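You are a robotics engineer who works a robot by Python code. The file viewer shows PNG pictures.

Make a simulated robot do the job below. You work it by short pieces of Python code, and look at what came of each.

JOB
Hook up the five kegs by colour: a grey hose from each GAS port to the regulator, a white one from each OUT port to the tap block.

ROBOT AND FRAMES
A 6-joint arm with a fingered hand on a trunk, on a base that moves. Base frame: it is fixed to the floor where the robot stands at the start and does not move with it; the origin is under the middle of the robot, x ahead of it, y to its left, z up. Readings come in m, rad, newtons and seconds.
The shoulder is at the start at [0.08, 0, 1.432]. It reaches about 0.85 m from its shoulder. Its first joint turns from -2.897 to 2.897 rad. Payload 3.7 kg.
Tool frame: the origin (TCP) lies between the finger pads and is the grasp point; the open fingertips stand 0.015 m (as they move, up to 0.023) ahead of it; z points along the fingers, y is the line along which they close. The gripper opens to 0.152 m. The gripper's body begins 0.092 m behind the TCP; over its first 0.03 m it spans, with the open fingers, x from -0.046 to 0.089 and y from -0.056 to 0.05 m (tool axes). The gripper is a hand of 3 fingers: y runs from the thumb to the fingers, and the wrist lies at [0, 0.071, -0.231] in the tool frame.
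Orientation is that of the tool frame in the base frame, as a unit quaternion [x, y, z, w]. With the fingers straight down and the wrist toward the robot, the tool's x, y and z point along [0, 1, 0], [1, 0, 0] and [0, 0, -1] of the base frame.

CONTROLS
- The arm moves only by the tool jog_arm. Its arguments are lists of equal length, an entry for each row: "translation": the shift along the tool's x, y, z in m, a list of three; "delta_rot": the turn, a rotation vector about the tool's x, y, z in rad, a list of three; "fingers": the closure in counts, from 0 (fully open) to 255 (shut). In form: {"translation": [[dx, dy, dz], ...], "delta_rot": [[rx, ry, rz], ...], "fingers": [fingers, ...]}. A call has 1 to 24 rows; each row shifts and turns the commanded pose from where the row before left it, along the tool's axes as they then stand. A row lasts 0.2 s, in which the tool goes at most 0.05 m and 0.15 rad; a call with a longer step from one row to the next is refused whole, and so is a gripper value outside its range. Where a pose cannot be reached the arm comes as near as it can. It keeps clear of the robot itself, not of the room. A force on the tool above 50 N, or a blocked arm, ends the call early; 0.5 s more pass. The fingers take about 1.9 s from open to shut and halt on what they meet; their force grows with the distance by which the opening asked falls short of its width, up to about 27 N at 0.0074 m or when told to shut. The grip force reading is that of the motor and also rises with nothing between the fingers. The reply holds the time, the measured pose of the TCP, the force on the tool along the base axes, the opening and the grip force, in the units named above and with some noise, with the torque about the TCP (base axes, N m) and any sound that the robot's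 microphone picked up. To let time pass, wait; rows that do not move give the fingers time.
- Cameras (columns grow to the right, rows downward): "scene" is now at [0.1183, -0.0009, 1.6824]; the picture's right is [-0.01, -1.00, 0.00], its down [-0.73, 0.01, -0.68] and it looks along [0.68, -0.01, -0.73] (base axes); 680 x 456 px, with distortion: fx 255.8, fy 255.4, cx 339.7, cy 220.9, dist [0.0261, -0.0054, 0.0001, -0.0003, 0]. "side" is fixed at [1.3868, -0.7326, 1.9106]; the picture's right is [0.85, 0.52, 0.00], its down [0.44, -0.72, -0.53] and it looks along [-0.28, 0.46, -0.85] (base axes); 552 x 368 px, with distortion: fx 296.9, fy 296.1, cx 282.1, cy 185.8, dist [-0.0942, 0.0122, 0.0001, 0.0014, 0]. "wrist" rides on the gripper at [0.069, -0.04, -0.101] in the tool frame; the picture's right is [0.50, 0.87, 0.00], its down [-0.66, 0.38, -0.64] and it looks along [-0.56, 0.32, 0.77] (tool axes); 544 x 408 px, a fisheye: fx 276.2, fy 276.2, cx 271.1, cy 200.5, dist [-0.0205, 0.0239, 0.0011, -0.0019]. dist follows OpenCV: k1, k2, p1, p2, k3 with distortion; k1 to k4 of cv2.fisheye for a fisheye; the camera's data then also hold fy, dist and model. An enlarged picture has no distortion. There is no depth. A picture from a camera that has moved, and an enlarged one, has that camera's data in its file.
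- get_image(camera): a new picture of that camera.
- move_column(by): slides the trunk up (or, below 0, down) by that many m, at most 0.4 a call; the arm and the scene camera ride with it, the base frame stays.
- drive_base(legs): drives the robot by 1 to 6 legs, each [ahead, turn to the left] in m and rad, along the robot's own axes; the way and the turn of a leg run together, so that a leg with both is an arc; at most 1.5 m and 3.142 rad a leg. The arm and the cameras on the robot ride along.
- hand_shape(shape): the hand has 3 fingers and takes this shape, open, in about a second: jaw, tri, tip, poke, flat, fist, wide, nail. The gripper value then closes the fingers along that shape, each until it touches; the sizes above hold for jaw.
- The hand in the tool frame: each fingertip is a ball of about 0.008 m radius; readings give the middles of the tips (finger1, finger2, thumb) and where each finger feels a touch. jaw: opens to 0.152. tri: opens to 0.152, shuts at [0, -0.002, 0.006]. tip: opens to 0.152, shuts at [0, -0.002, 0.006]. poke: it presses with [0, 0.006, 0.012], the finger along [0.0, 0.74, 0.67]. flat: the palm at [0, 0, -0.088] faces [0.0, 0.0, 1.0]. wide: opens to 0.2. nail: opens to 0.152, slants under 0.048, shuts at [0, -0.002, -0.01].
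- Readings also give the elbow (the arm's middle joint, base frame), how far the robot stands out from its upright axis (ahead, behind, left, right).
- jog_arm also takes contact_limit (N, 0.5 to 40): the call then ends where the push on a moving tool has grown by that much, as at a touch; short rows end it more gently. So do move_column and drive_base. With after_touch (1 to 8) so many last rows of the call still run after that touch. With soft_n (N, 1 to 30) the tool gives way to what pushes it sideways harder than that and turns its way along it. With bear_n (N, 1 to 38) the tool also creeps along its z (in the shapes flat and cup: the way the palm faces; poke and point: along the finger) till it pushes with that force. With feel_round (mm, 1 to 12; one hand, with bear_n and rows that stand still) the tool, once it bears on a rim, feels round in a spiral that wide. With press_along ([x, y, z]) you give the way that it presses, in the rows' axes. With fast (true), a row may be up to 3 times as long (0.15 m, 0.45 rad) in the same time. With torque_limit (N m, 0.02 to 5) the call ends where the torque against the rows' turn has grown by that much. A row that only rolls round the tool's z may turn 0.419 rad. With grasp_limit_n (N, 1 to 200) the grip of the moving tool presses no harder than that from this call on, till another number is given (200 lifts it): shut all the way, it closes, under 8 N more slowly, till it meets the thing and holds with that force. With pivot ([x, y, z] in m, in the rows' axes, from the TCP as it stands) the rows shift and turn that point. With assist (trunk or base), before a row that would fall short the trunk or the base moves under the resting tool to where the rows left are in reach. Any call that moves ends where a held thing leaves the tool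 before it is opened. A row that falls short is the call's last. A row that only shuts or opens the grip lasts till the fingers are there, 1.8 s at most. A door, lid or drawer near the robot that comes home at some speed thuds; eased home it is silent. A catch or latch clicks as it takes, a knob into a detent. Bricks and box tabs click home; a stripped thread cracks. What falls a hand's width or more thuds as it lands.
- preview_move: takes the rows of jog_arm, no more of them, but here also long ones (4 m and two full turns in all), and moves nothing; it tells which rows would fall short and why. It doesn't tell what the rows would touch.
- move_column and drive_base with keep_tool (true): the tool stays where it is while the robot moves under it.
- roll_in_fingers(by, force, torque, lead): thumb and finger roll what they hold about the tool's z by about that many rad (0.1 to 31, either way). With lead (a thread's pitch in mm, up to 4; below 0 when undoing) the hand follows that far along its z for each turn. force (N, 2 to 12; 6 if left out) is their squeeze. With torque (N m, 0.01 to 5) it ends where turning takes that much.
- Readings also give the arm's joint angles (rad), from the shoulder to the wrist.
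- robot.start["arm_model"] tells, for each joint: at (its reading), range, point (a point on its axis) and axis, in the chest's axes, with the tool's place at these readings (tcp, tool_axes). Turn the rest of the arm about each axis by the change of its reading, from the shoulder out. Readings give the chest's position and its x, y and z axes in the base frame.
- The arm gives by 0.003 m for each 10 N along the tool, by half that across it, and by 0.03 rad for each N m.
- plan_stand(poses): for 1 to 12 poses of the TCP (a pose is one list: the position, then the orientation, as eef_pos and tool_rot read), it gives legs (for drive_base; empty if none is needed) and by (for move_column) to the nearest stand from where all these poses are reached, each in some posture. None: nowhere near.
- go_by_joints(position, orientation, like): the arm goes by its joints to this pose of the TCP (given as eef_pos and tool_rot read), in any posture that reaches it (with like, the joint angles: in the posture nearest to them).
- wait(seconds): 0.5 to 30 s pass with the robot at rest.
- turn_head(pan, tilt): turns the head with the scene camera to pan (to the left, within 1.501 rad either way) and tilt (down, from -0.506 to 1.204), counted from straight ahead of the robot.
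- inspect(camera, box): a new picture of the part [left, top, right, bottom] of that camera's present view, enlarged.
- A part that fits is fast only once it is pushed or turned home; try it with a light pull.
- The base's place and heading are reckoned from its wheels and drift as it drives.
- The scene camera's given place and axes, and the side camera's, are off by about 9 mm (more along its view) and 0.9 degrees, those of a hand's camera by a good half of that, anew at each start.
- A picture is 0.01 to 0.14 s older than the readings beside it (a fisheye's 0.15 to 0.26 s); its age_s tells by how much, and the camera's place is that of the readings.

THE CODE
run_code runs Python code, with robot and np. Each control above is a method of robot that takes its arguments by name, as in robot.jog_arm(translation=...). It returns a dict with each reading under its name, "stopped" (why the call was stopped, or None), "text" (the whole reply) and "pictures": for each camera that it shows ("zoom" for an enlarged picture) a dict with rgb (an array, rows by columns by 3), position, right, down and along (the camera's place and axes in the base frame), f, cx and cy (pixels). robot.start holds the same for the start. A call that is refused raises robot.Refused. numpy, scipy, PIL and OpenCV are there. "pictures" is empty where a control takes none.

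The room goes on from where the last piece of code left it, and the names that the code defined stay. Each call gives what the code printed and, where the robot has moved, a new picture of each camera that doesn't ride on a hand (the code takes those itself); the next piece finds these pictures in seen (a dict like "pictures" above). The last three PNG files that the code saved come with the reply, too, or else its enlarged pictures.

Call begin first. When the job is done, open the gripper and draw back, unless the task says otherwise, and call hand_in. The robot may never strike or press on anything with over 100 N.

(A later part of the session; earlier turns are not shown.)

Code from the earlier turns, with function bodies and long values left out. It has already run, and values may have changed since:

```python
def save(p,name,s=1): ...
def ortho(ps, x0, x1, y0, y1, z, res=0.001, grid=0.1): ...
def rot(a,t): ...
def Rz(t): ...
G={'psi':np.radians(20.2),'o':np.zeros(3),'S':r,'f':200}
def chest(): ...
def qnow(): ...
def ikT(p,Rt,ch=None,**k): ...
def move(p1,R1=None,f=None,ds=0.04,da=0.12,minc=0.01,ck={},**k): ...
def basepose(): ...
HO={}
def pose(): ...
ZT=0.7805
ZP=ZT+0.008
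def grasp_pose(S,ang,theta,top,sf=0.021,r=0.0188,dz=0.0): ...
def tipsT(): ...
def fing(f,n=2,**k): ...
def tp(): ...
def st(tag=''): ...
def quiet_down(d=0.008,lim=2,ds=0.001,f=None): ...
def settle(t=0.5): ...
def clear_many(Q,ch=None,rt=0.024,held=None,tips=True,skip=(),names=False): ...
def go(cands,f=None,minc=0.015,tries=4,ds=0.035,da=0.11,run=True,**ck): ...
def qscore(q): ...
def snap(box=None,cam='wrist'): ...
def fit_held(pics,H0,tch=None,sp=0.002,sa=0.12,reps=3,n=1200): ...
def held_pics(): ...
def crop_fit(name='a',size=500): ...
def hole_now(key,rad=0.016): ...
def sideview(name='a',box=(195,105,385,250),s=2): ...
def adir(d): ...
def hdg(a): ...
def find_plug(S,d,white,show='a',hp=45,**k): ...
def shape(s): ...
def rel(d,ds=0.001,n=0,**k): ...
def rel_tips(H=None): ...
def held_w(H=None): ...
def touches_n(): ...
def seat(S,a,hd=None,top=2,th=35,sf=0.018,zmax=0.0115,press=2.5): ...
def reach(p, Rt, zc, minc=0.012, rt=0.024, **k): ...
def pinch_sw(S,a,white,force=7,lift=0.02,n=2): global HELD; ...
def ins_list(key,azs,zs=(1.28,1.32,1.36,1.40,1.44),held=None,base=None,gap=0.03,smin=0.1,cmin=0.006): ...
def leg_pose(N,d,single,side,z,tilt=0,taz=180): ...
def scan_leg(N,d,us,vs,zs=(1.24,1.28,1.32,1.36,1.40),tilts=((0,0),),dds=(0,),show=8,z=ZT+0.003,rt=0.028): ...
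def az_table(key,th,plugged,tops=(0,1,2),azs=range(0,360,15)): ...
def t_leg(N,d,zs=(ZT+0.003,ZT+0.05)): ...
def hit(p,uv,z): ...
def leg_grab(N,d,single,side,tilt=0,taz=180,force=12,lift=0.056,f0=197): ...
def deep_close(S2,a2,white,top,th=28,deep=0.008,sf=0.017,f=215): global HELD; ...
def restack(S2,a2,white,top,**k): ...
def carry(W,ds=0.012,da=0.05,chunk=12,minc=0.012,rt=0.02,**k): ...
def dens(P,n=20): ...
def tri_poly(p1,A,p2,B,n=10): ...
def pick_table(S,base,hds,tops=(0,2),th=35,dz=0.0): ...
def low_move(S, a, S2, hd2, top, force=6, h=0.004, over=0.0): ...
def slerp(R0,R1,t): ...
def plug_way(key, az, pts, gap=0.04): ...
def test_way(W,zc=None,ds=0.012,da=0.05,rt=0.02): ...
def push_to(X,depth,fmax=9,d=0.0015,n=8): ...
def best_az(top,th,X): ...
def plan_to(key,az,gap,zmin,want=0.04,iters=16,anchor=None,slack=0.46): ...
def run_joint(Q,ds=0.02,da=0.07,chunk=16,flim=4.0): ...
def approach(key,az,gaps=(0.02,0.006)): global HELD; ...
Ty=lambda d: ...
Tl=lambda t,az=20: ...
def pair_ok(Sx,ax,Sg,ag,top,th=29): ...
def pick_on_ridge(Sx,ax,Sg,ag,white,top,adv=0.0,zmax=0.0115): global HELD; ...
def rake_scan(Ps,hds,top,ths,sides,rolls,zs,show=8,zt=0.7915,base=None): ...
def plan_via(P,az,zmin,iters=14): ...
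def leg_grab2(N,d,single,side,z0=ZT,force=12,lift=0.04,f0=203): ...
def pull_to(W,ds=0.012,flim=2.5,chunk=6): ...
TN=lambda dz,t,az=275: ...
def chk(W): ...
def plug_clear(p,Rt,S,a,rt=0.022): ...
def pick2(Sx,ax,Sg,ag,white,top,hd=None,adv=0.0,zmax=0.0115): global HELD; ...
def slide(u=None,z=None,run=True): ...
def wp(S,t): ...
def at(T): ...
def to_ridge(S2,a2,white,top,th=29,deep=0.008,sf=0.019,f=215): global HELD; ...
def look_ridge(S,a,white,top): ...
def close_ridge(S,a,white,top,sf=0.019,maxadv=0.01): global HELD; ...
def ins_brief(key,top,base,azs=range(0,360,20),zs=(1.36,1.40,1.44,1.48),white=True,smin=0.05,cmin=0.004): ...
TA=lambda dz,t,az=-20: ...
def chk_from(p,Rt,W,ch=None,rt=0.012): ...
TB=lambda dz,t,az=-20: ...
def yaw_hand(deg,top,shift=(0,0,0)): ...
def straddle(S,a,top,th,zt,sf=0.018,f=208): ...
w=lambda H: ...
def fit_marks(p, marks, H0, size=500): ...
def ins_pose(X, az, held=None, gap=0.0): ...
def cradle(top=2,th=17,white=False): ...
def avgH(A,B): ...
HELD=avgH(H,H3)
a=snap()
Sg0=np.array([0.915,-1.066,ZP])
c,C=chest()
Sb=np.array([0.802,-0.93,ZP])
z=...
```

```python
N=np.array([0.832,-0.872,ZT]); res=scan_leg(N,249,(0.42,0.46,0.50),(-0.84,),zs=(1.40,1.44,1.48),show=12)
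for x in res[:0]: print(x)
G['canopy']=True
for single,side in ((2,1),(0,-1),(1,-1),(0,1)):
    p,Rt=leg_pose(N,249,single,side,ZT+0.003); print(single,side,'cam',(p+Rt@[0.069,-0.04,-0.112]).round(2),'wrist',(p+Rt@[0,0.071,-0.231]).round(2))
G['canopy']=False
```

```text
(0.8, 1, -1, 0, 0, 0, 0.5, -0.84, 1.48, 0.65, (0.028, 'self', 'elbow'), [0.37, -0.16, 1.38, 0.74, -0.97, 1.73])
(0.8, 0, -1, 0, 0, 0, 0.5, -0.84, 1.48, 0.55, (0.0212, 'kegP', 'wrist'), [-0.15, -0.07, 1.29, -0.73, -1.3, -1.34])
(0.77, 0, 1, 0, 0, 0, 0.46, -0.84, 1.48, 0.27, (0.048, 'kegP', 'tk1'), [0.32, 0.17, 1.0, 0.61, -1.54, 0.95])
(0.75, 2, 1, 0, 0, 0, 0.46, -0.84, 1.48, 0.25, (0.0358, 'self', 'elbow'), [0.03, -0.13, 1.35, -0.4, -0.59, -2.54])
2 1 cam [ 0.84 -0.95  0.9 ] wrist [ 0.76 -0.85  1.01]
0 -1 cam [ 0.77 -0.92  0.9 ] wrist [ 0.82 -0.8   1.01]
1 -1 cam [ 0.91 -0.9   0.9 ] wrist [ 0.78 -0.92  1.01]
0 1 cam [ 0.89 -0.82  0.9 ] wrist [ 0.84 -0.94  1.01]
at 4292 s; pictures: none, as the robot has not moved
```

```python
p0,R0=pose(); move(p0+[0.0,-0.20,0.06],rot(adir(90),np.radians(-15))@Rz(np.radians(15))@R0,ck={'rt':0.026},ds=0.02); shape('nail'); fing(203,3)
p,Rt=leg_pose(N+[0,-0.05,0],249,1,-1,ZT+0.09)
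G['canopy']=True
try: go([q for q in ikT(p,Rt) if q[4]<0],rt=0.028,minc=0.008)
finally: G['canopy']=False
move(*leg_pose(N,249,1,-1,ZT+0.05),ck={'rt':0.028},ds=0.01,contact_limit=3)
settle(); w=snap(); save(w,'a',1.2); save(ortho([w],0.77,0.90,-0.96,-0.81,ZT+0.003,0.00025,0.02),'b'); print(tipsT().round(3),qnow().round(2))
```

```text
[[ 0.838 -0.895  0.841]
 [ 0.814 -0.864  0.84 ]
 [ 0.853 -0.856  0.841]] [ 0.38 -0.22  1.7   0.65 -1.17  1.94]
at 4304 s; pictures: scene, side, a.png, b.png
```

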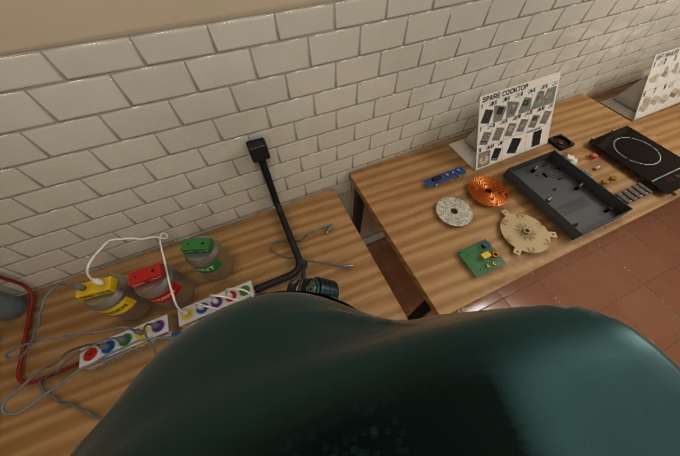

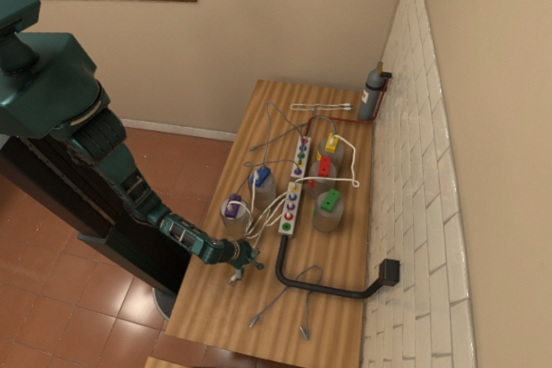

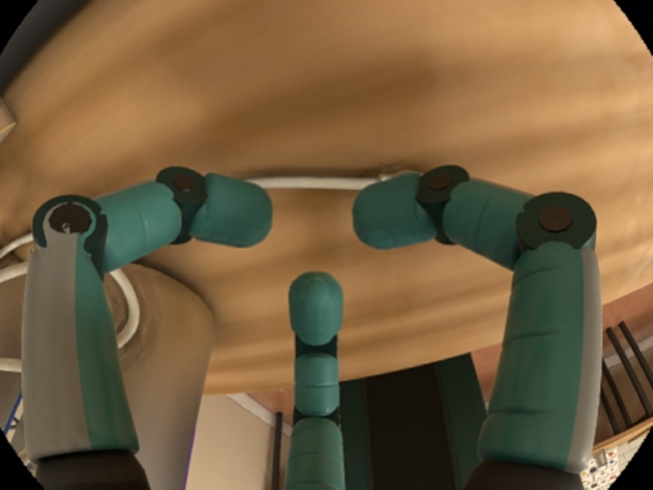

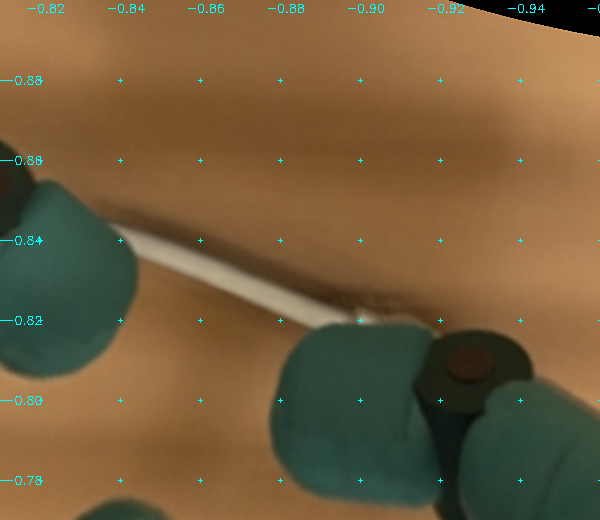

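```python
leg_grab2(np.array([0.8305,-0.868,ZT]),249,1,-1,lift=0.025,f0=205)
G['RA']=pose()[1]; slide(z=1.44)
W=[((0.835,-0.90,0.85),TA(0,0)),((0.852,-1.07,0.85),TA(10,8))]
W2=[((0.852,-1.068,0.828),TA(10,8)),((0.856,-1.04,0.818),TA(10,6)),((0.859,-1.012,0.803),TA(10,4))]
chk(W); chk(W+W2)
```

```text
down z 0.7778 tipz [0.7882 0.7871 0.7877] r [0.0235 0.023  0.0231] tz [-0.0104 -0.0093 -0.0099] [True, True, False] chord None 0.0296 0.0 [0.6, 0.2, 1.2]
shut z 0.7784 tipz [0.7889 0.7875 0.7872] r [0.0107 0.0113 0.0116] tz [-0.0105 -0.0091 -0.0088] [False, False, True] chord None 0.0033 11.8 [-0.6, -0.1, 0.4]
lifted z 0.802 tipz [0.8124 0.8105 0.8108] r [0.0096 0.011  0.0116] tz [-0.0104 -0.0085 -0.0088] [False, False, False] chord None 0.0031 12.0 [0.0, 0.2, -0.9]
slide (0.0456, 'table', 'f1m', 0) [ 0.37 -0.22  1.67  0.65 -1.14  1.92]
slid z 0.8034 tipz [0.8138 0.8119 0.8122] r [0.0096 0.011  0.0116] tz [-0.0104 -0.0085 -0.0088] [False, False, False] chord None 0.0028 11.8 [0.0, 0.3, 0.5]
[ 0.496 -0.841  0.019] [ 0.496 -0.842  1.442] [ 0.0002 -0.0008  0.0014]
(0.0207, 'table', 'f1tip', 0) (array([ 0.41, -0.22,  1.46,  0.65, -1.63,  1.33]), array([ 0.96,  0.12,  1.83,  0.76, -1.19,  1.94]))
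(0.0078, 'table', 'f2tip', 24) (array([ 0.41, -0.22,  1.36,  0.65, -1.63,  1.27]), array([ 0.96,  0.13,  1.83,  0.76, -1.19,  1.94]))
at 4314 s; pictures: scene, side, a.png
```

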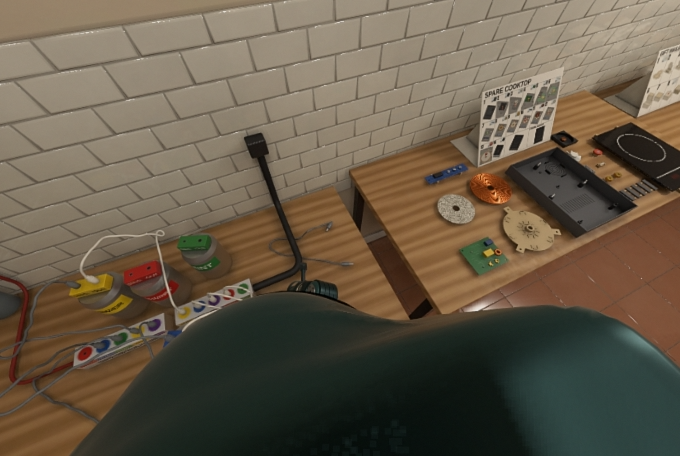

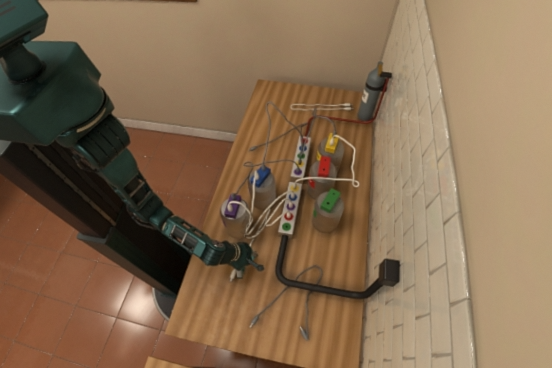

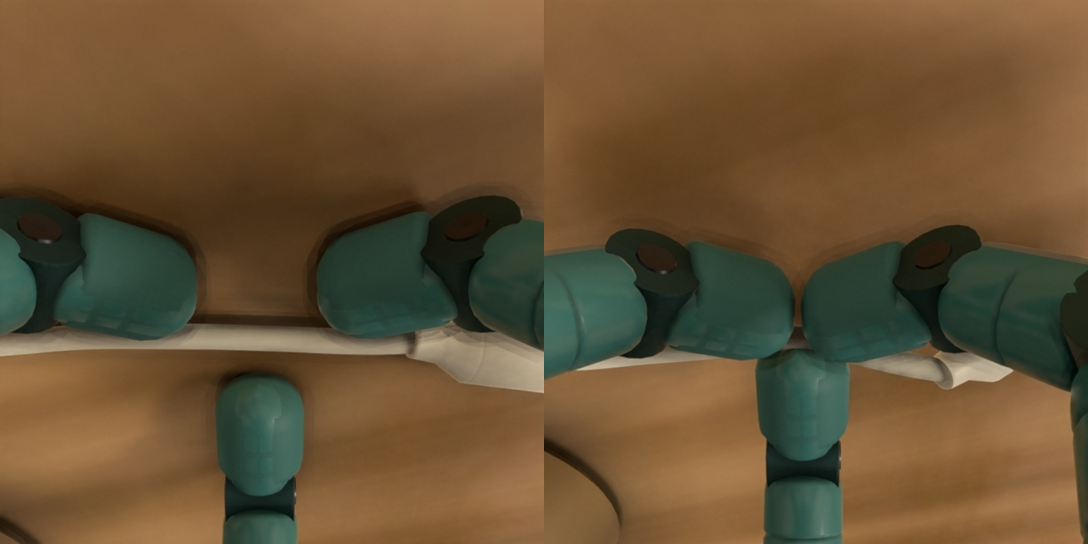

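```python
pull_to(W); settle(1.5); a=snap()
W2=[((0.852,-1.068,0.828),TA(10,8)),((0.856,-1.04,0.82),TA(10,6)),((0.859,-1.012,0.805),TA(10,3))]
pull_to(W2); settle(); save(np.hstack([a['rgb'],snap()['rgb']]),'a',1.2); sideview('b',(180,200,320,350),1.4)
```

```text
[(0.34, 0.7, 0.0027), (0.4, 1.3, 0.0026), (0.46, 0.3, 0.0026), (0.48, 1.0, 0.0026)] [ 0.95  0.12  1.47  0.75 -1.63  1.33]
[(0.45, 1.5, 0.0026), (0.43, 1.1, 0.0026)] [ 0.79  0.08  1.36  0.72 -1.47  1.41]
at 4324 s; pictures: scene, side, a.png, b.png
```

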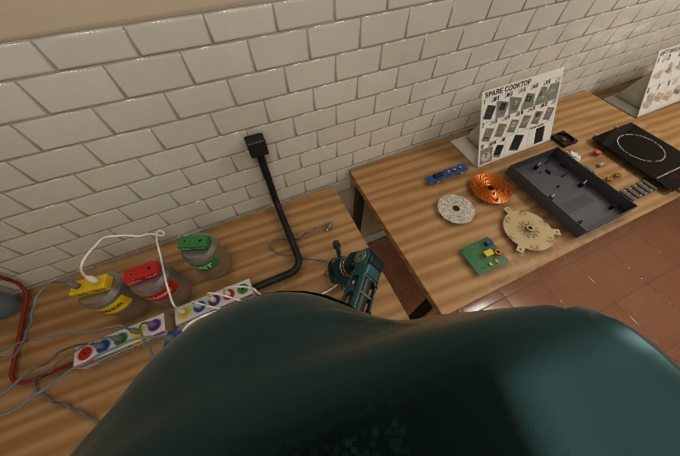

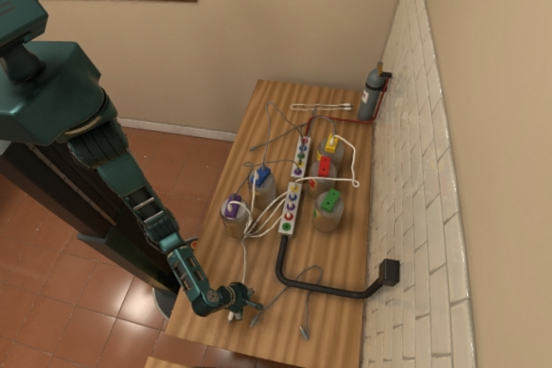

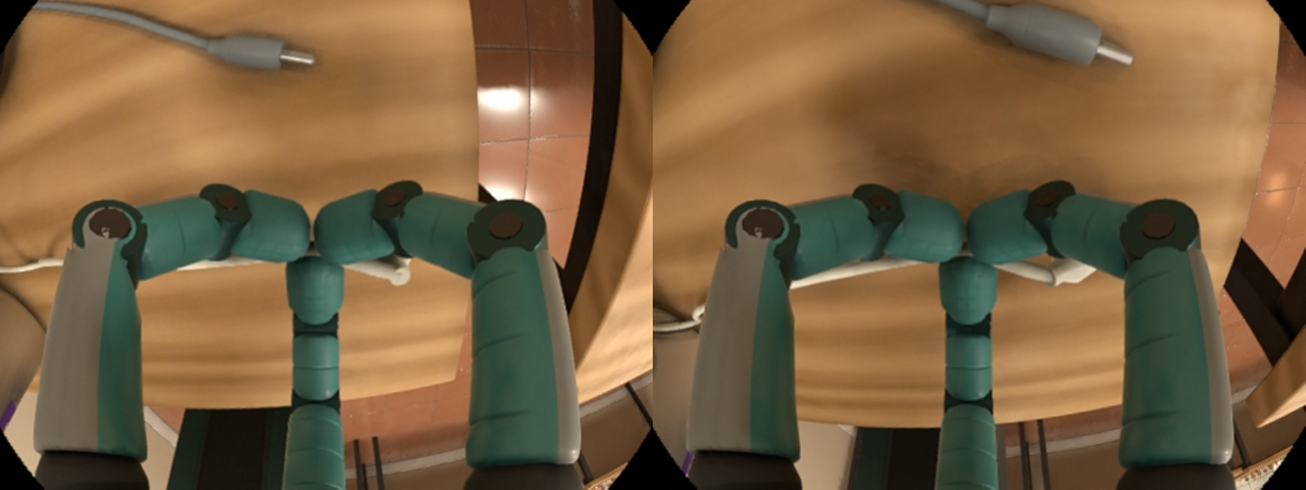

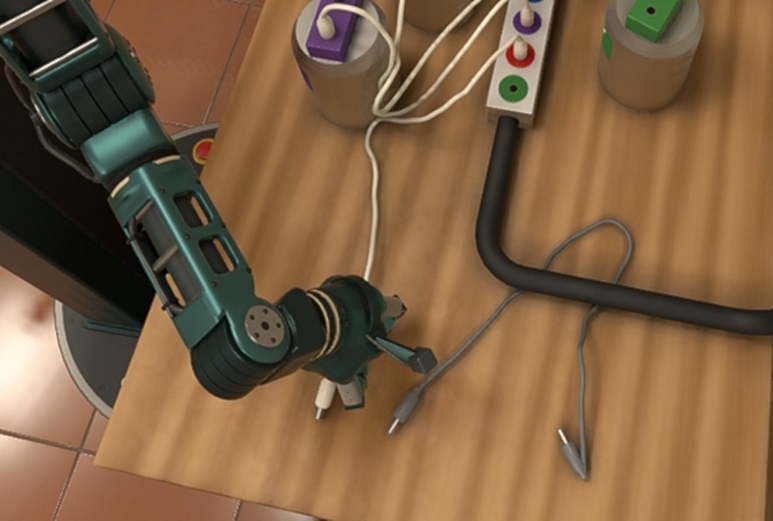

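```python
p0,R0=pose(); move(p0+[0,0.003,-0.008],TA(10,0),minc=-0.005,ds=0.004,ck={'rt':0.012},contact_limit=3); quiet_down(0.016,2,0.003); st('low'); fing(205,3); rel([0,0,0.07],0.01)
shape('tri'); fing(200,3,grasp_limit_n=200); G['top']=0
p,Rt=grasp_pose(np.array([0.845,-1.08,ZP]),np.radians(255),np.radians(42),0)
G['canopy']=True
try: reach(p+[0.035,-0.015,0.065],Rt,1.28)
finally: G['canopy']=False
fing(110,3); settle(); w=snap(); save(w,'a',1.2); z=snap((200,235,300,335),'side'); save(ortho([z],0.76,1.0,-1.12,-0.80,ZP,0.0005,0.05),'b'); print(qnow().round(2))
```

```text
low z 0.7813 tipz [0.7917 0.7899 0.7901] r [0.0096 0.011  0.0116] tz [-0.0104 -0.0085 -0.0088] [False, False, False] chord None 0.0026 12.1 [0.4, 0.6, 0.7]
posture [[0.28, 0.06, 2.04, -0.36, -1.48, 2.28]]
[ 0.29  0.06  2.04 -0.36 -1.47  2.27]
at 4343 s; pictures: scene, side, a.png, b.png
```

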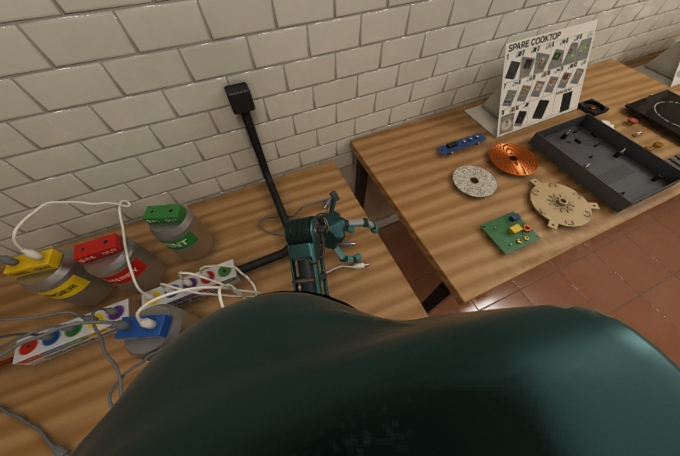

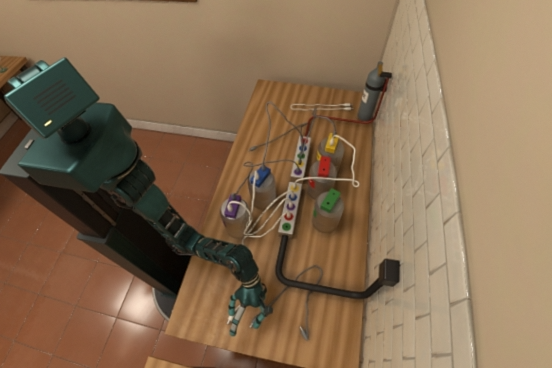

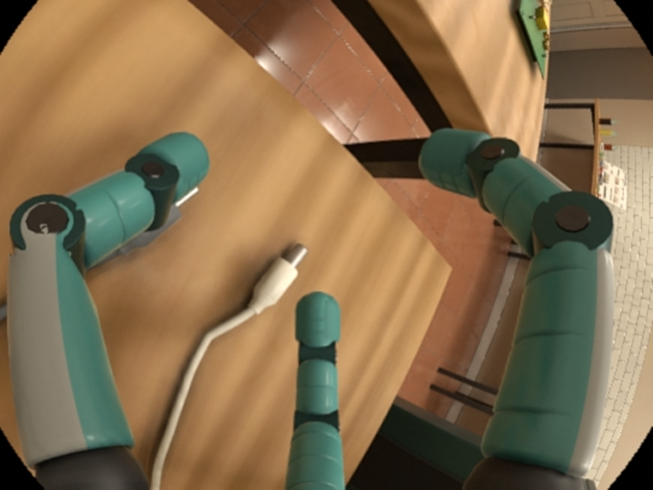

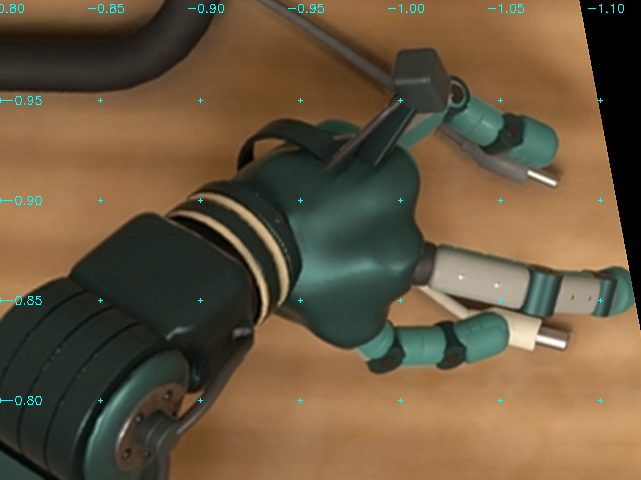

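```python
Sw,aw=find_plug((0.834,-1.069),258,True,show='b')
rel([0.03,-0.005,0.0],0.01); settle(); Sg,ag=find_plug((0.913,-1.064),246,False,show='c')
print(plug_clear(*grasp_pose(Sw,np.radians(hdg(aw)),np.radians(35),0),Sg,ag))
if pair_ok(Sw,aw,Sg,ag,0) and seat(Sw,aw,top=0):
    pinch_sw(Sw,aw,True,force=6,lift=0.021,n=1)
    if touches_n()>=2: Sx,ax=to_ridge(Sg,ag,True,0)
```

```text
plug [ 0.834  -1.07    0.7886] -104.3 0.778
plug [ 0.9151 -1.0667  0.788 ] -112.9 0.752
(0.0269, 'tm', np.int64(4))
pair 0.3 (0.0304, 'kegP', 'elbow', 2) [ 0.15 -0.15  1.94 -0.57 -1.23  2.48] [ 0.06  0.19  1.5  -0.78 -1.31  2.71]
208 z 0.8021 tipz [0.8162 0.789  0.7896] r [0.0219 0.0216 0.0226] tz [0.0066 0.0071 0.0055] [False, False, True] chord None 0.0271 0.1 [-0.9, -0.5, -0.1]
219 z 0.8002 tipz [0.8112 0.7896 0.7896] r [0.0178 0.0179 0.0188] tz [0.0061 0.0062 0.0055] [False, True, True] chord 22.1 0.0203 0.4 [1.2, -0.2, 3.1]
pinched z 0.7988 tipz [0.8056 0.7904 0.79  ] r [0.0096 0.015  0.0168] tz [0.0017 0.0045 0.0043] [False, True, True] chord 18.9 0.0203 5.8 [0.3, -0.1, 2.8]
lifted z 0.8186 tipz [0.8256 0.8094 0.8077] r [0.0121 0.0147 0.0169] tz [0.0051 0.0055 0.0063] [False, True, True] chord 14.7 0.0164 3.2 [-0.5, 0.2, -0.3]
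held [ 1.7 -1.6 22.6] [0.553 0.226 0.802] th 36.7 score 0.575 off []
tips (behind shoulder, left, up) mm [[7.5, -1.0, 19.7], [19.7, -13.2, 4.5], [17.8, 13.7, 1.1]]
over twin z 0.8175 tipz [0.8243 0.8083 0.8065] r [0.0121 0.0147 0.0169] tz [0.0051 0.0055 0.0063] [False, True, True] chord 14.8 0.0164 2.9 [0.8, 0.4, 0.5]
low z 0.8075 tipz [0.8227 0.7957 0.7968] r [0.0205 0.0206 0.0195] tz [0.0058 0.0063 0.0059] [False, False, False] chord None 0.0235 0.1 [-1.0, -0.6, 0.1]
on ridge [ 0.9179 -1.0645  0.8033] -108.4 pitch -0.1 0.732 lower tips behind 16.5
at 4365 s; pictures: scene, side, b.png, c.png, a.png
```

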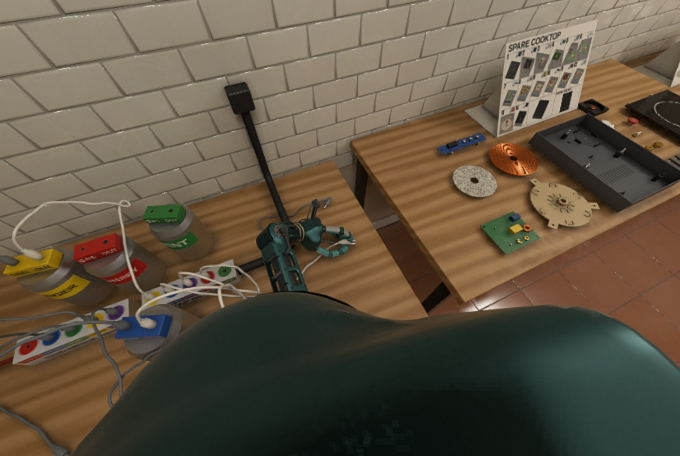

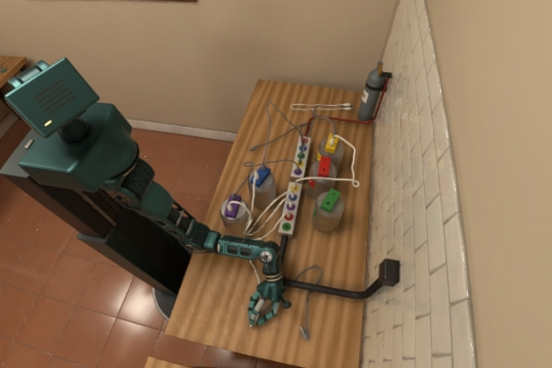

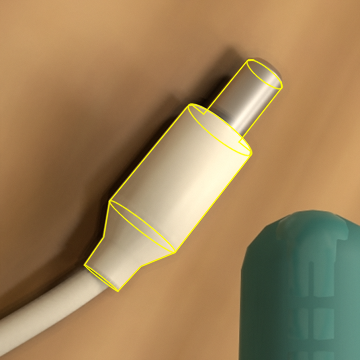

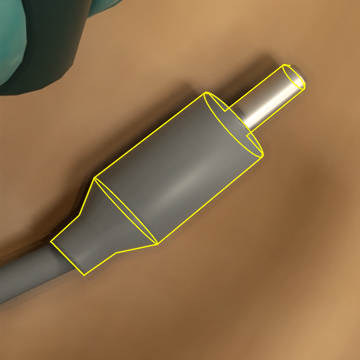

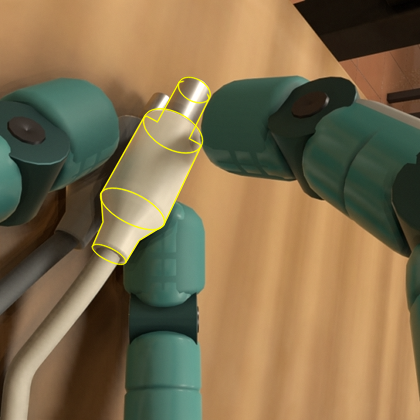

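```python
close_ridge(Sx,ax,True,0,sf=0.018)
if touches_n()>=2:
    fing(255,5,grasp_limit_n=200); st('full'); settle(2.0); st('wait')
    H=fit_held(held_pics()[:1],HELD,tp(),sa=0.2); rel_tips(H); HELD=H; crop_fit('a')
for b in (0.50,0.575):
    print('base',b); ins_list('Ro',[280,290,300,310,320],zs=(1.44,1.48),held=HELD,base=(b,-0.841),smin=0.03,cmin=0.0)
```

```text
10 N z 0.8073 tipz [0.8169 0.7974 0.7981] r [0.0136 0.0153 0.0141] tz [0.0049 0.0063 0.0064] [True, True, True] chord 15.5 0.0127 8.4 [0.1, 0.3, 0.5]
up z 0.8186 tipz [0.8277 0.8086 0.8093] r [0.0131 0.0153 0.0141] tz [0.0049 0.0058 0.0064] [True, True, True] chord 15.4 0.0117 10.7 [-0.1, 0.2, 0.0]
held [ 4.1  2.3 19.9] [0.404 0.175 0.898] th 26.1 score 0.504 off []
tips (behind shoulder, left, up) mm [[9.9, 0.6, 14.0], [19.0, -12.2, -5.1], [16.7, 12.9, -5.1]]
full z 0.8188 tipz [0.8263 0.8092 0.8106] r [0.011  0.0147 0.0125] tz [0.0047 0.0056 0.0051] [True, True, True] chord 14.5 0.0125 27.3 [0.0, -0.6, -0.5]
wait z 0.8188 tipz [0.8263 0.8092 0.8106] r [0.011  0.0147 0.0125] tz [0.0047 0.0056 0.0051] [True, True, True] chord 14.3 0.0125 26.8 [-0.1, 0.6, -0.3]
held [ 3.5  2.1 19.3] [0.331 0.147 0.932] th 21.2 score 0.517 off []
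tips (behind shoulder, left, up) mm [[11.1, 1.2, 11.7], [17.5, -11.7, -6.0], [16.7, 11.2, -5.1]]
base 0.5
280 (0.16, 1.48, (0.0364, 'kegG', 'f1k1'), [-0.43, 0.74, 0.82, 0.61, -0.85, 2.75])
280 (0.07, 1.44, (0.0364, 'kegG', 'f1k1'), [-0.43, 0.73, 0.99, 0.54, -0.98, 2.87])
290 (0.25, 1.44, (0.033, 'kegG', 'f1k1'), [-0.41, 0.82, 0.81, 0.7, -1.02, 2.62])
290 (0.08, 1.48, (0.033, 'kegG', 'f1k1'), [-0.41, 0.87, 0.56, 0.8, -0.87, 2.44])
300 (0.03, 1.44, (0.0337, 'kegG', 'f1k1'), [-0.4, 0.97, 0.49, 0.85, -1.04, 2.32])
base 0.575
290 (0.18, 1.48, (0.033, 'kegG', 'f1k1'), [-0.47, 0.54, 1.2, 0.63, -1.07, 2.75])
290 (0.11, 1.44, (0.033, 'kegG', 'f1k1'), [-0.47, 0.55, 1.33, 0.59, -1.18, 2.84])
300 (0.38, 1.48, (0.0337, 'kegG', 'f1k1'), [-0.45, 0.62, 1.06, 0.75, -1.14, 2.54])
300 (0.29, 1.44, (0.0337, 'kegG', 'f1k1'), [-0.45, 0.62, 1.2, 0.71, -1.25, 2.64])
310 (0.41, 1.44, (0.0378, 'kegR', 'f1m'), [-0.44, 0.71, 1.04, 0.8, -1.32, 2.45])
310 (0.3, 1.48, (0.0378, 'kegR', 'f1m'), [-0.44, 0.71, 0.88, 0.84, -1.21, 2.33])
320 (0.27, 1.44, (0.038, 'kegR', 'f1m'), [-0.44, 0.81, 0.84, 0.87, -1.38, 2.25])
320 (0.11, 1.48, (0.038, 'kegR', 'f1m'), [-0.44, 0.85, 0.6, 0.91, -1.26, 2.1])
at 4372 s; pictures: scene, side, b.png, a.png
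```

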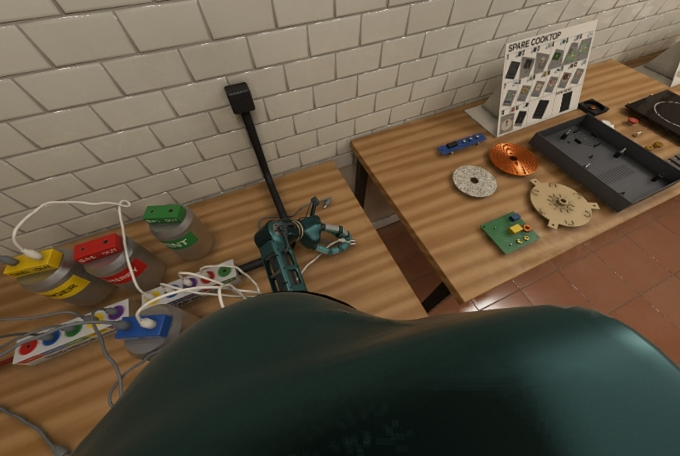

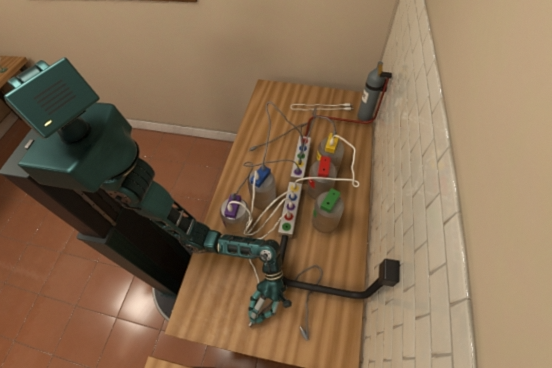

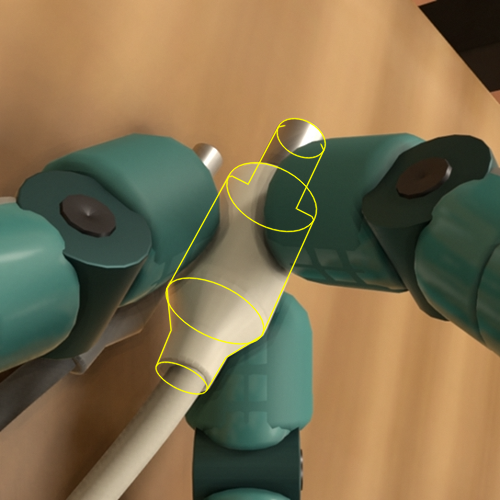

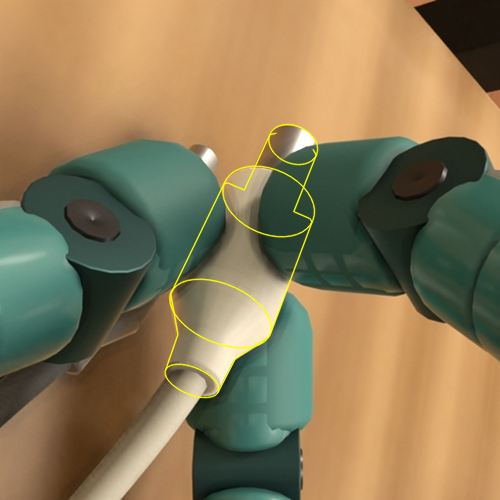

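```python
G['R0']=pose()[1]; G['R1']=ins_pose(HO['Ro'],np.radians(302),gap=0.04)[1]; G['target']='Ro'
S0=held_w()[0]
if carry([wp(S0+[0,0.005,0.04],0.0)]):
    slide(z=1.38)
    if carry([wp((0.92,-1.02,0.92),0.3)]):
        slide(z=1.48)
        if carry([wp((0.97,-0.93,1.0),0.45)]): slide(u=0.575)
W=[wp((1.02,-0.80,1.07),0.55),wp((1.04,-0.66,1.09),0.72),wp((1.06,-0.56,1.07),0.92),ins_pose(HO['Ro'],np.radians(302),gap=0.045)]
test_way(W); sideview('b',(170,170,340,350),1.4)
```

```text
4 (0.0278, 'kegP', 'elbow', 3) ([[0.04, 0.2, 1.65, -0.77, -1.43, 2.61], [0.04, 0.2, 1.68, -0.77, -1.46, 2.59]], 'q2min', np.float64(0.19))
carried z 0.8593 tipz [0.8667 0.8496 0.851 ] r [0.011  0.0147 0.0125] tz [0.0047 0.0056 0.0051] [True, True, True] chord 15.7 0.0125 27.0 [0.4, -0.6, 0.2]
slide (0.0281, 'kegP', 'elbow', 0) [ 0.04  0.2   1.3  -0.84 -1.19  2.87]
slid z 0.8592 tipz [0.8667 0.8496 0.8514] r [0.011  0.0147 0.0134] tz [0.0047 0.0056 0.004 ] [True, True, True] chord 16.1 0.0131 27.1 [0.2, 1.3, -0.2]
[ 0.496 -0.841  0.019] [ 0.495 -0.841  1.378] [-0.0006  0.0003 -0.    ]
11 (0.0487, 'kegP', 'elbow', 0) ([[0.1, 0.15, 1.7, -0.47, -1.4, 2.5], [0.17, 0.17, 1.9, -0.21, -1.62, 2.32]], 'q2min', np.float64(0.15))
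carried z 0.9333 tipz [0.9362 0.9262 0.9242] r [0.011  0.0147 0.0134] tz [0.0047 0.0056 0.004 ] [True, True, True] chord 15.4 0.013 26.9 [-0.3, 0.8, -0.3]
slide (0.0836, 'plugPo', 'elbow', 0) [ 0.17  0.12  1.58 -0.22 -1.26  2.4 ]
slid z 0.9325 tipz [0.9359 0.9254 0.9234] r [0.0112 0.0147 0.0134] tz [0.0043 0.0056 0.004 ] [True, True, True] chord 16.0 0.0131 27.1 [-0.1, -0.2, 0.0]
[ 0.496 -0.841  0.019] [ 0.497 -0.841  1.479] [ 0.0013 -0.0008 -0.0008]
11 (0.1174, 'plugPo', 'elbow', 0) ([[0.11, 0.2, 1.7, -0.1, -1.48, 2.39], [0.06, 0.28, 1.75, -0.01, -1.64, 2.42]], 'q2min', np.float64(0.13))
carried z 1.0162 tipz [1.016  1.0103 1.0065] r [0.011  0.0147 0.0125] tz [0.0054 0.0056 0.0057] [True, True, True] chord 14.3 0.013 26.5 [0.6, 0.1, -0.3]
slide (0.1195, 'plugPo', 'elbow', 0) [ 0.08  0.07  2.05  0.   -1.72  2.41]
slid z 1.0159 tipz [1.0157 1.0106 1.0062] r [0.011  0.0139 0.0125] tz [0.0054 0.0049 0.0057] [True, True, True] chord 15.4 0.013 26.9 [-0.3, 0.8, 0.1]
[ 0.575 -0.842  0.023] [ 0.576 -0.84   1.479] [ 0.001   0.0008 -0.0003]
41 (0.0439, 'kegR', 'pin', 40) min [-0.43  0.08  1.2   0.01 -1.95  2.43] max [ 0.05  0.63  2.06  0.73 -1.29  2.86] end [-0.43  0.63  1.2   0.73 -1.29  2.62]
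at 4389 s; pictures: scene, side, b.png
```

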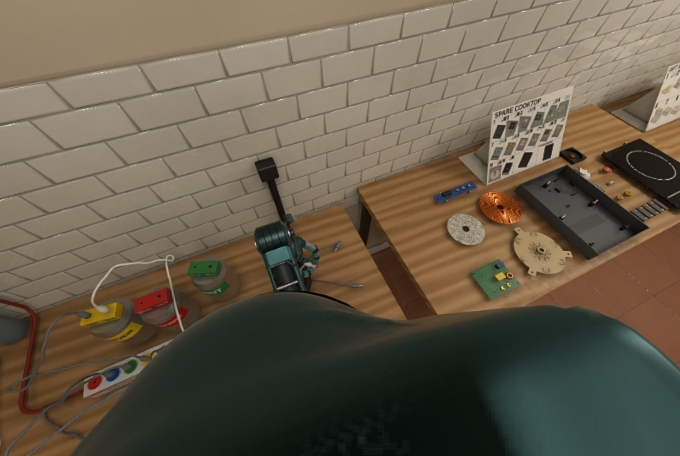

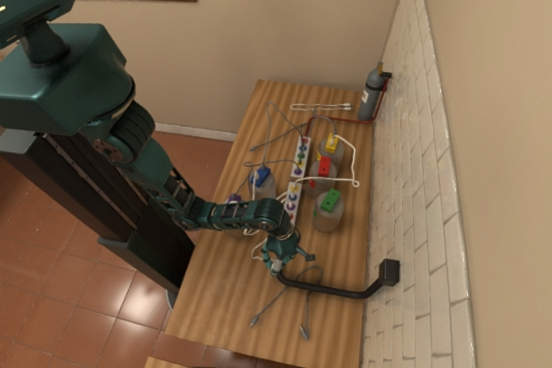

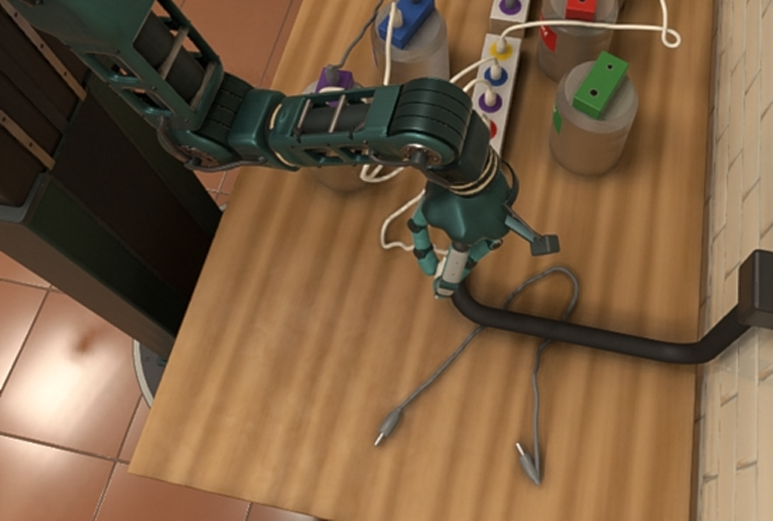

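```python
ok=carry(W[:3]); save(snap(),'a',1.3); sideview('b',(220,130,380,260),1.4); X=hole_now('Ro'); hole_now('Rg')
```

```text
34 (0.1043, 'kegG', 'f1tip', 33) ([[-0.27, 0.4, 1.96, 0.16, -1.93, 2.75], [-0.38, 0.54, 1.56, 0.59, -1.55, 2.78]], 'q2min', np.float64(0.08))
carried z 1.09 tipz [1.0826 1.0883 1.0852] r [0.0122 0.0148 0.0125] tz [0.0044 0.0051 0.0057] [True, True, True] chord 14.6 0.0127 27.2 [0.2, 0.0, 0.2]
hole Ro [ 4.4 -0.1] r 5.2
hole Rg [4.4 0.1] r 3.72
at 4397 s; pictures: scene, side, a.png, b.png
```

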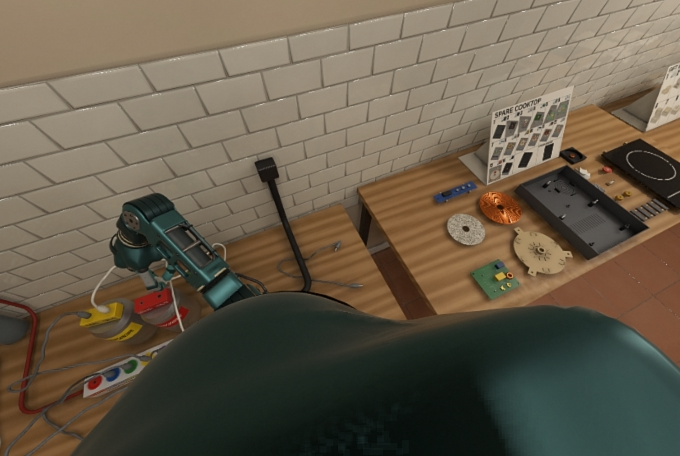

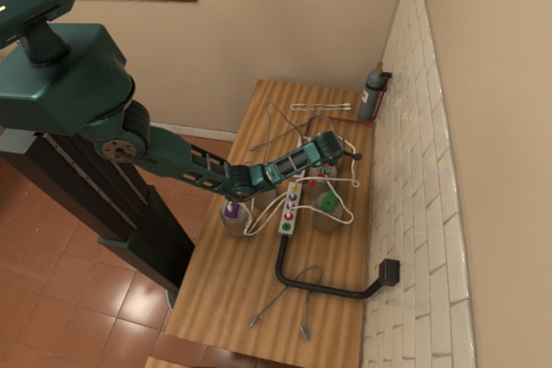

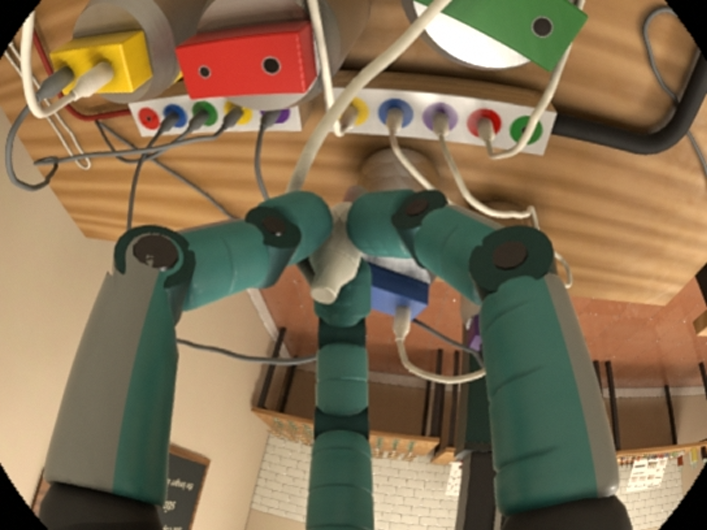

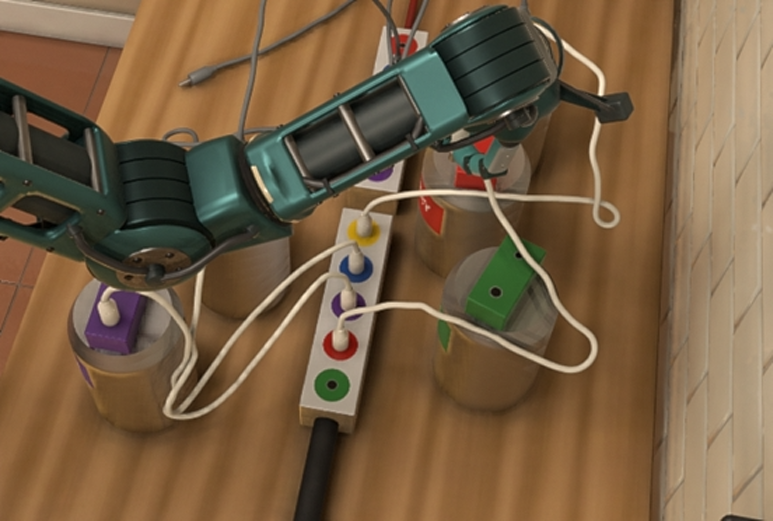

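```python
def wq(S,az,tilt,taz=0):
    Rk=rot(adir(taz+90),np.radians(-tilt))@ins_pose(np.zeros(3),np.radians(az))[1]; return (np.array(S)-Rk@HELD['S'],Rk)
c,C=chest()
for ub in (0.575,0.48,0.40):
    ch=(c+C[:,0]*(ub-basepose()[0]),C); print(ub)
    for S in ((0.99,-0.88,1.06),(0.89,-0.83,1.12),(0.86,-0.70,1.16),(0.90,-0.56,1.16),(1.0,-0.50,1.13)):
        row=[]
        for t in (0,15,30,45,60):
            Q=[q for q in ikT(*wq(S,290,t,(S[1]+0.84)*100),ch) if q[4]<0]
            row.append('%d:%s'%(t,'-' if not Q else '%.2f(q6 %.1f)'%(qscore(Q[0]),Q[0][5])))
        print('  ',S,' '.join(row))
```

```text
0.575
   (0.99, -0.88, 1.06) 0:0.00(q6 2.5) 15:0.10(q6 2.3) 30:0.22(q6 2.0) 45:0.31(q6 1.7) 60:0.33(q6 1.3)
   (0.89, -0.83, 1.12) 0:- 15:- 30:- 45:0.01(q6 1.9) 60:-
   (0.86, -0.7, 1.16) 0:- 15:- 30:- 45:- 60:-
   (0.9, -0.56, 1.16) 0:0.03(q6 -3.0) 15:- 30:- 45:0.00(q6 2.6) 60:0.16(q6 1.7)
   (1.0, -0.5, 1.13) 0:- 15:- 30:0.18(q6 2.8) 45:0.43(q6 2.4) 60:0.32(q6 1.6)
0.48
   (0.99, -0.88, 1.06) 0:0.17(q6 2.4) 15:0.25(q6 2.2) 30:0.38(q6 2.0) 45:0.51(q6 1.7) 60:0.59(q6 1.3)
   (0.89, -0.83, 1.12) 0:- 15:0.08(q6 2.6) 30:0.18(q6 2.3) 45:0.16(q6 1.9) 60:0.24(q6 1.5)
   (0.86, -0.7, 1.16) 0:- 15:0.05(q6 2.9) 30:- 45:- 60:0.08(q6 1.7)
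   (0.9, -0.56, 1.16) 0:- 15:- 30:0.18(q6 2.8) 45:0.22(q6 2.5) 60:0.33(q6 1.8)
   (1.0, -0.5, 1.13) 0:0.02(q6 3.0) 15:0.13(q6 2.9) 30:0.34(q6 2.7) 45:0.56(q6 2.3) 60:0.46(q6 1.6)
0.4
   (0.99, -0.88, 1.06) 0:0.35(q6 2.2) 15:0.40(q6 2.1) 30:0.50(q6 2.0) 45:0.63(q6 1.7) 60:0.73(q6 1.3)
   (0.89, -0.83, 1.12) 0:0.08(q6 2.6) 15:0.19(q6 2.5) 30:0.34(q6 2.3) 45:0.37(q6 2.0) 60:0.41(q6 1.6)
   (0.86, -0.7, 1.16) 0:0.03(q6 3.0) 15:0.17(q6 2.8) 30:0.21(q6 2.6) 45:0.18(q6 2.3) 60:0.25(q6 1.8)
   (0.9, -0.56, 1.16) 0:- 15:0.09(q6 2.9) 30:0.29(q6 2.7) 45:0.46(q6 2.4) 60:0.55(q6 1.8)
   (1.0, -0.5, 1.13) 0:0.22(q6 2.8) 15:0.31(q6 2.7) 30:0.52(q6 2.5) 45:0.58(q6 2.1) 60:0.54(q6 1.4)
at 4397 s; pictures: none, as the robot has not moved
```

```python
Wb=[wp((1.04,-0.66,1.09),0.72),wp((1.02,-0.80,1.08),0.55),wq((0.99,-0.90,1.07),285,35,-10)]
if test_way(Wb) and carry(Wb): slide(u=0.42)
save(snap(),'a',1.2); sideview('b',(200,150,380,320),1.4)
```

```text
38 (0.0778, 'self', 'elbow', 37) min [-0.38 -0.05  1.6   0.07 -1.98  1.96] max [ 0.75  0.54  2.34  1.21 -1.58  2.86] end [ 0.75 -0.05  2.23  1.21 -1.73  1.96]
38 (0.1065, 'kegG', 'f1tip', 0) ([[-0.21, 0.36, 2.02, 0.09, -1.98, 2.69], [0.75, -0.05, 2.23, 1.21, -1.73, 1.96]], 'q2min', np.float64(-0.05))
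carried z 1.0872 tipz [1.0826 1.0773 1.088 ] r [0.0122 0.0148 0.0125] tz [0.0044 0.0051 0.0057] [True, True, True] chord 15.2 0.0127 27.5 [-0.3, -0.7, 0.0]
slide (0.1429, 'plugPo', 'upper', 0) [ 0.48  0.3   1.77  1.07 -1.47  1.96]
slid z 1.0882 tipz [1.0835 1.0782 1.0889] r [0.0122 0.0148 0.0125] tz [0.0044 0.0051 0.0057] [True, True, True] chord 14.6 0.0128 27.0 [0.1, 1.5, -0.8]
[ 0.418 -0.843  0.022] [ 0.419 -0.844  1.479] [-0.0016  0.0005  0.0009]
at 4412 s; pictures: scene, side, a.png, b.png
```

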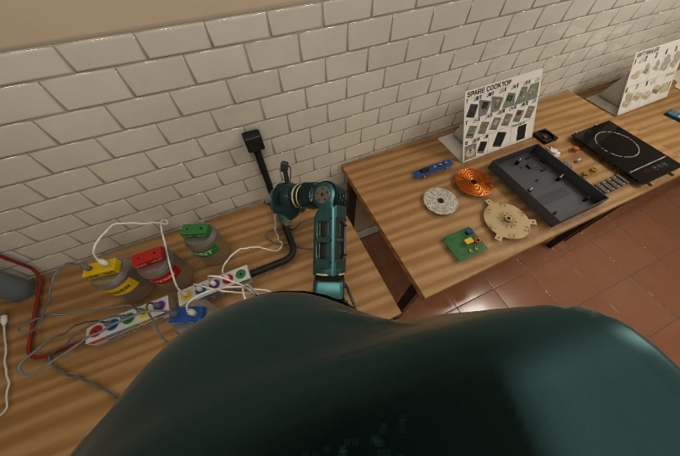

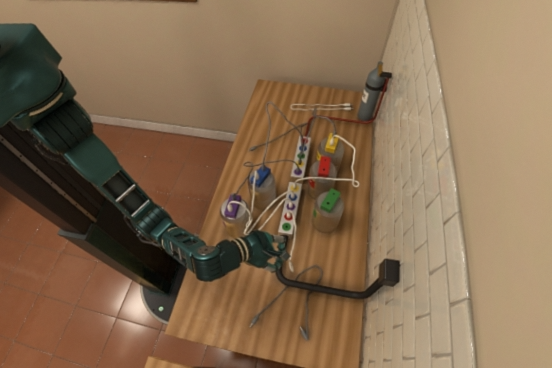

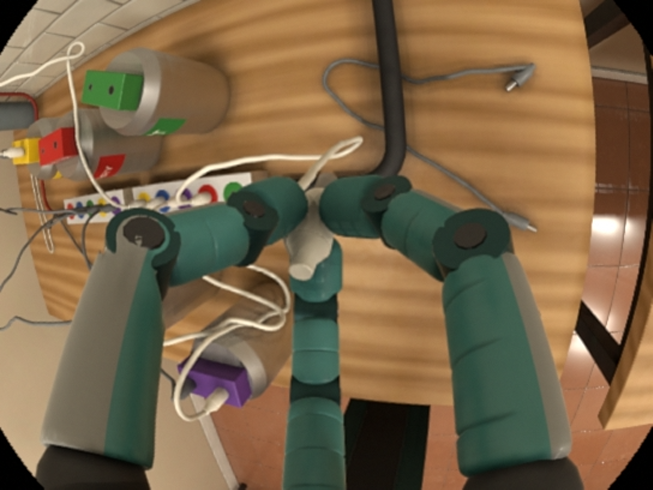

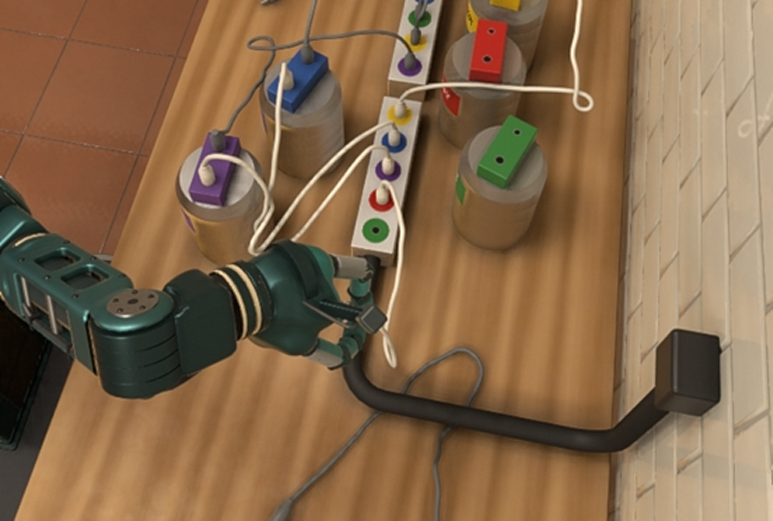

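```python
W1=[wq((0.89,-0.84,1.13),290,35,0),wq((0.86,-0.70,1.17),290,35,14)]
W2=[wq((0.90,-0.56,1.17),292,38,28),wq((1.0,-0.50,1.13),296,32,34)]
test_way(W1+W2)
if carry(W1):
    a=snap((200,130,360,290),'side')
    carry(W2)
    save(np.hstack([a['rgb'],snap((200,130,360,290),'side')['rgb']]),'b',1.3); save(snap(),'a',1.2)
```

```text
47 (0.1198, 'self', 'elbow', 23) min [-0.33  0.06  1.54  0.83 -1.67  1.99] max [ 0.48  0.5   2.45  1.17 -1.02  2.59] end [-0.33  0.5   1.54  0.95 -1.02  2.39]
24 (0.1563, 'plugPo', 'f2tip', 17) ([[0.43, 0.12, 2.28, 1.16, -1.65, 2.28], [0.1, 0.06, 2.45, 0.99, -1.48, 2.55]], 'q2min', np.float64(0.06))
carried z 1.1854 tipz [1.1797 1.1764 1.1882] r [0.0101 0.0148 0.0125] tz [0.004  0.0051 0.0057] [True, True, True] chord 15.7 0.0127 26.9 [1.0, -0.2, -0.2]
23 (0.1315, 'plugPo', 'elbow', 19) ([[-0.29, 0.17, 2.18, 0.83, -1.13, 2.59], [-0.32, 0.5, 1.54, 0.95, -1.03, 2.39]], 'q2min', np.float64(0.06))
carried z 1.1469 tipz [1.1399 1.1397 1.15  ] r [0.0101 0.0148 0.0125] tz [0.004  0.0051 0.0057] [True, True, True] chord 13.9 0.0127 26.8 [-0.1, -0.2, 0.8]
at 4424 s; pictures: scene, side, b.png, a.png
```

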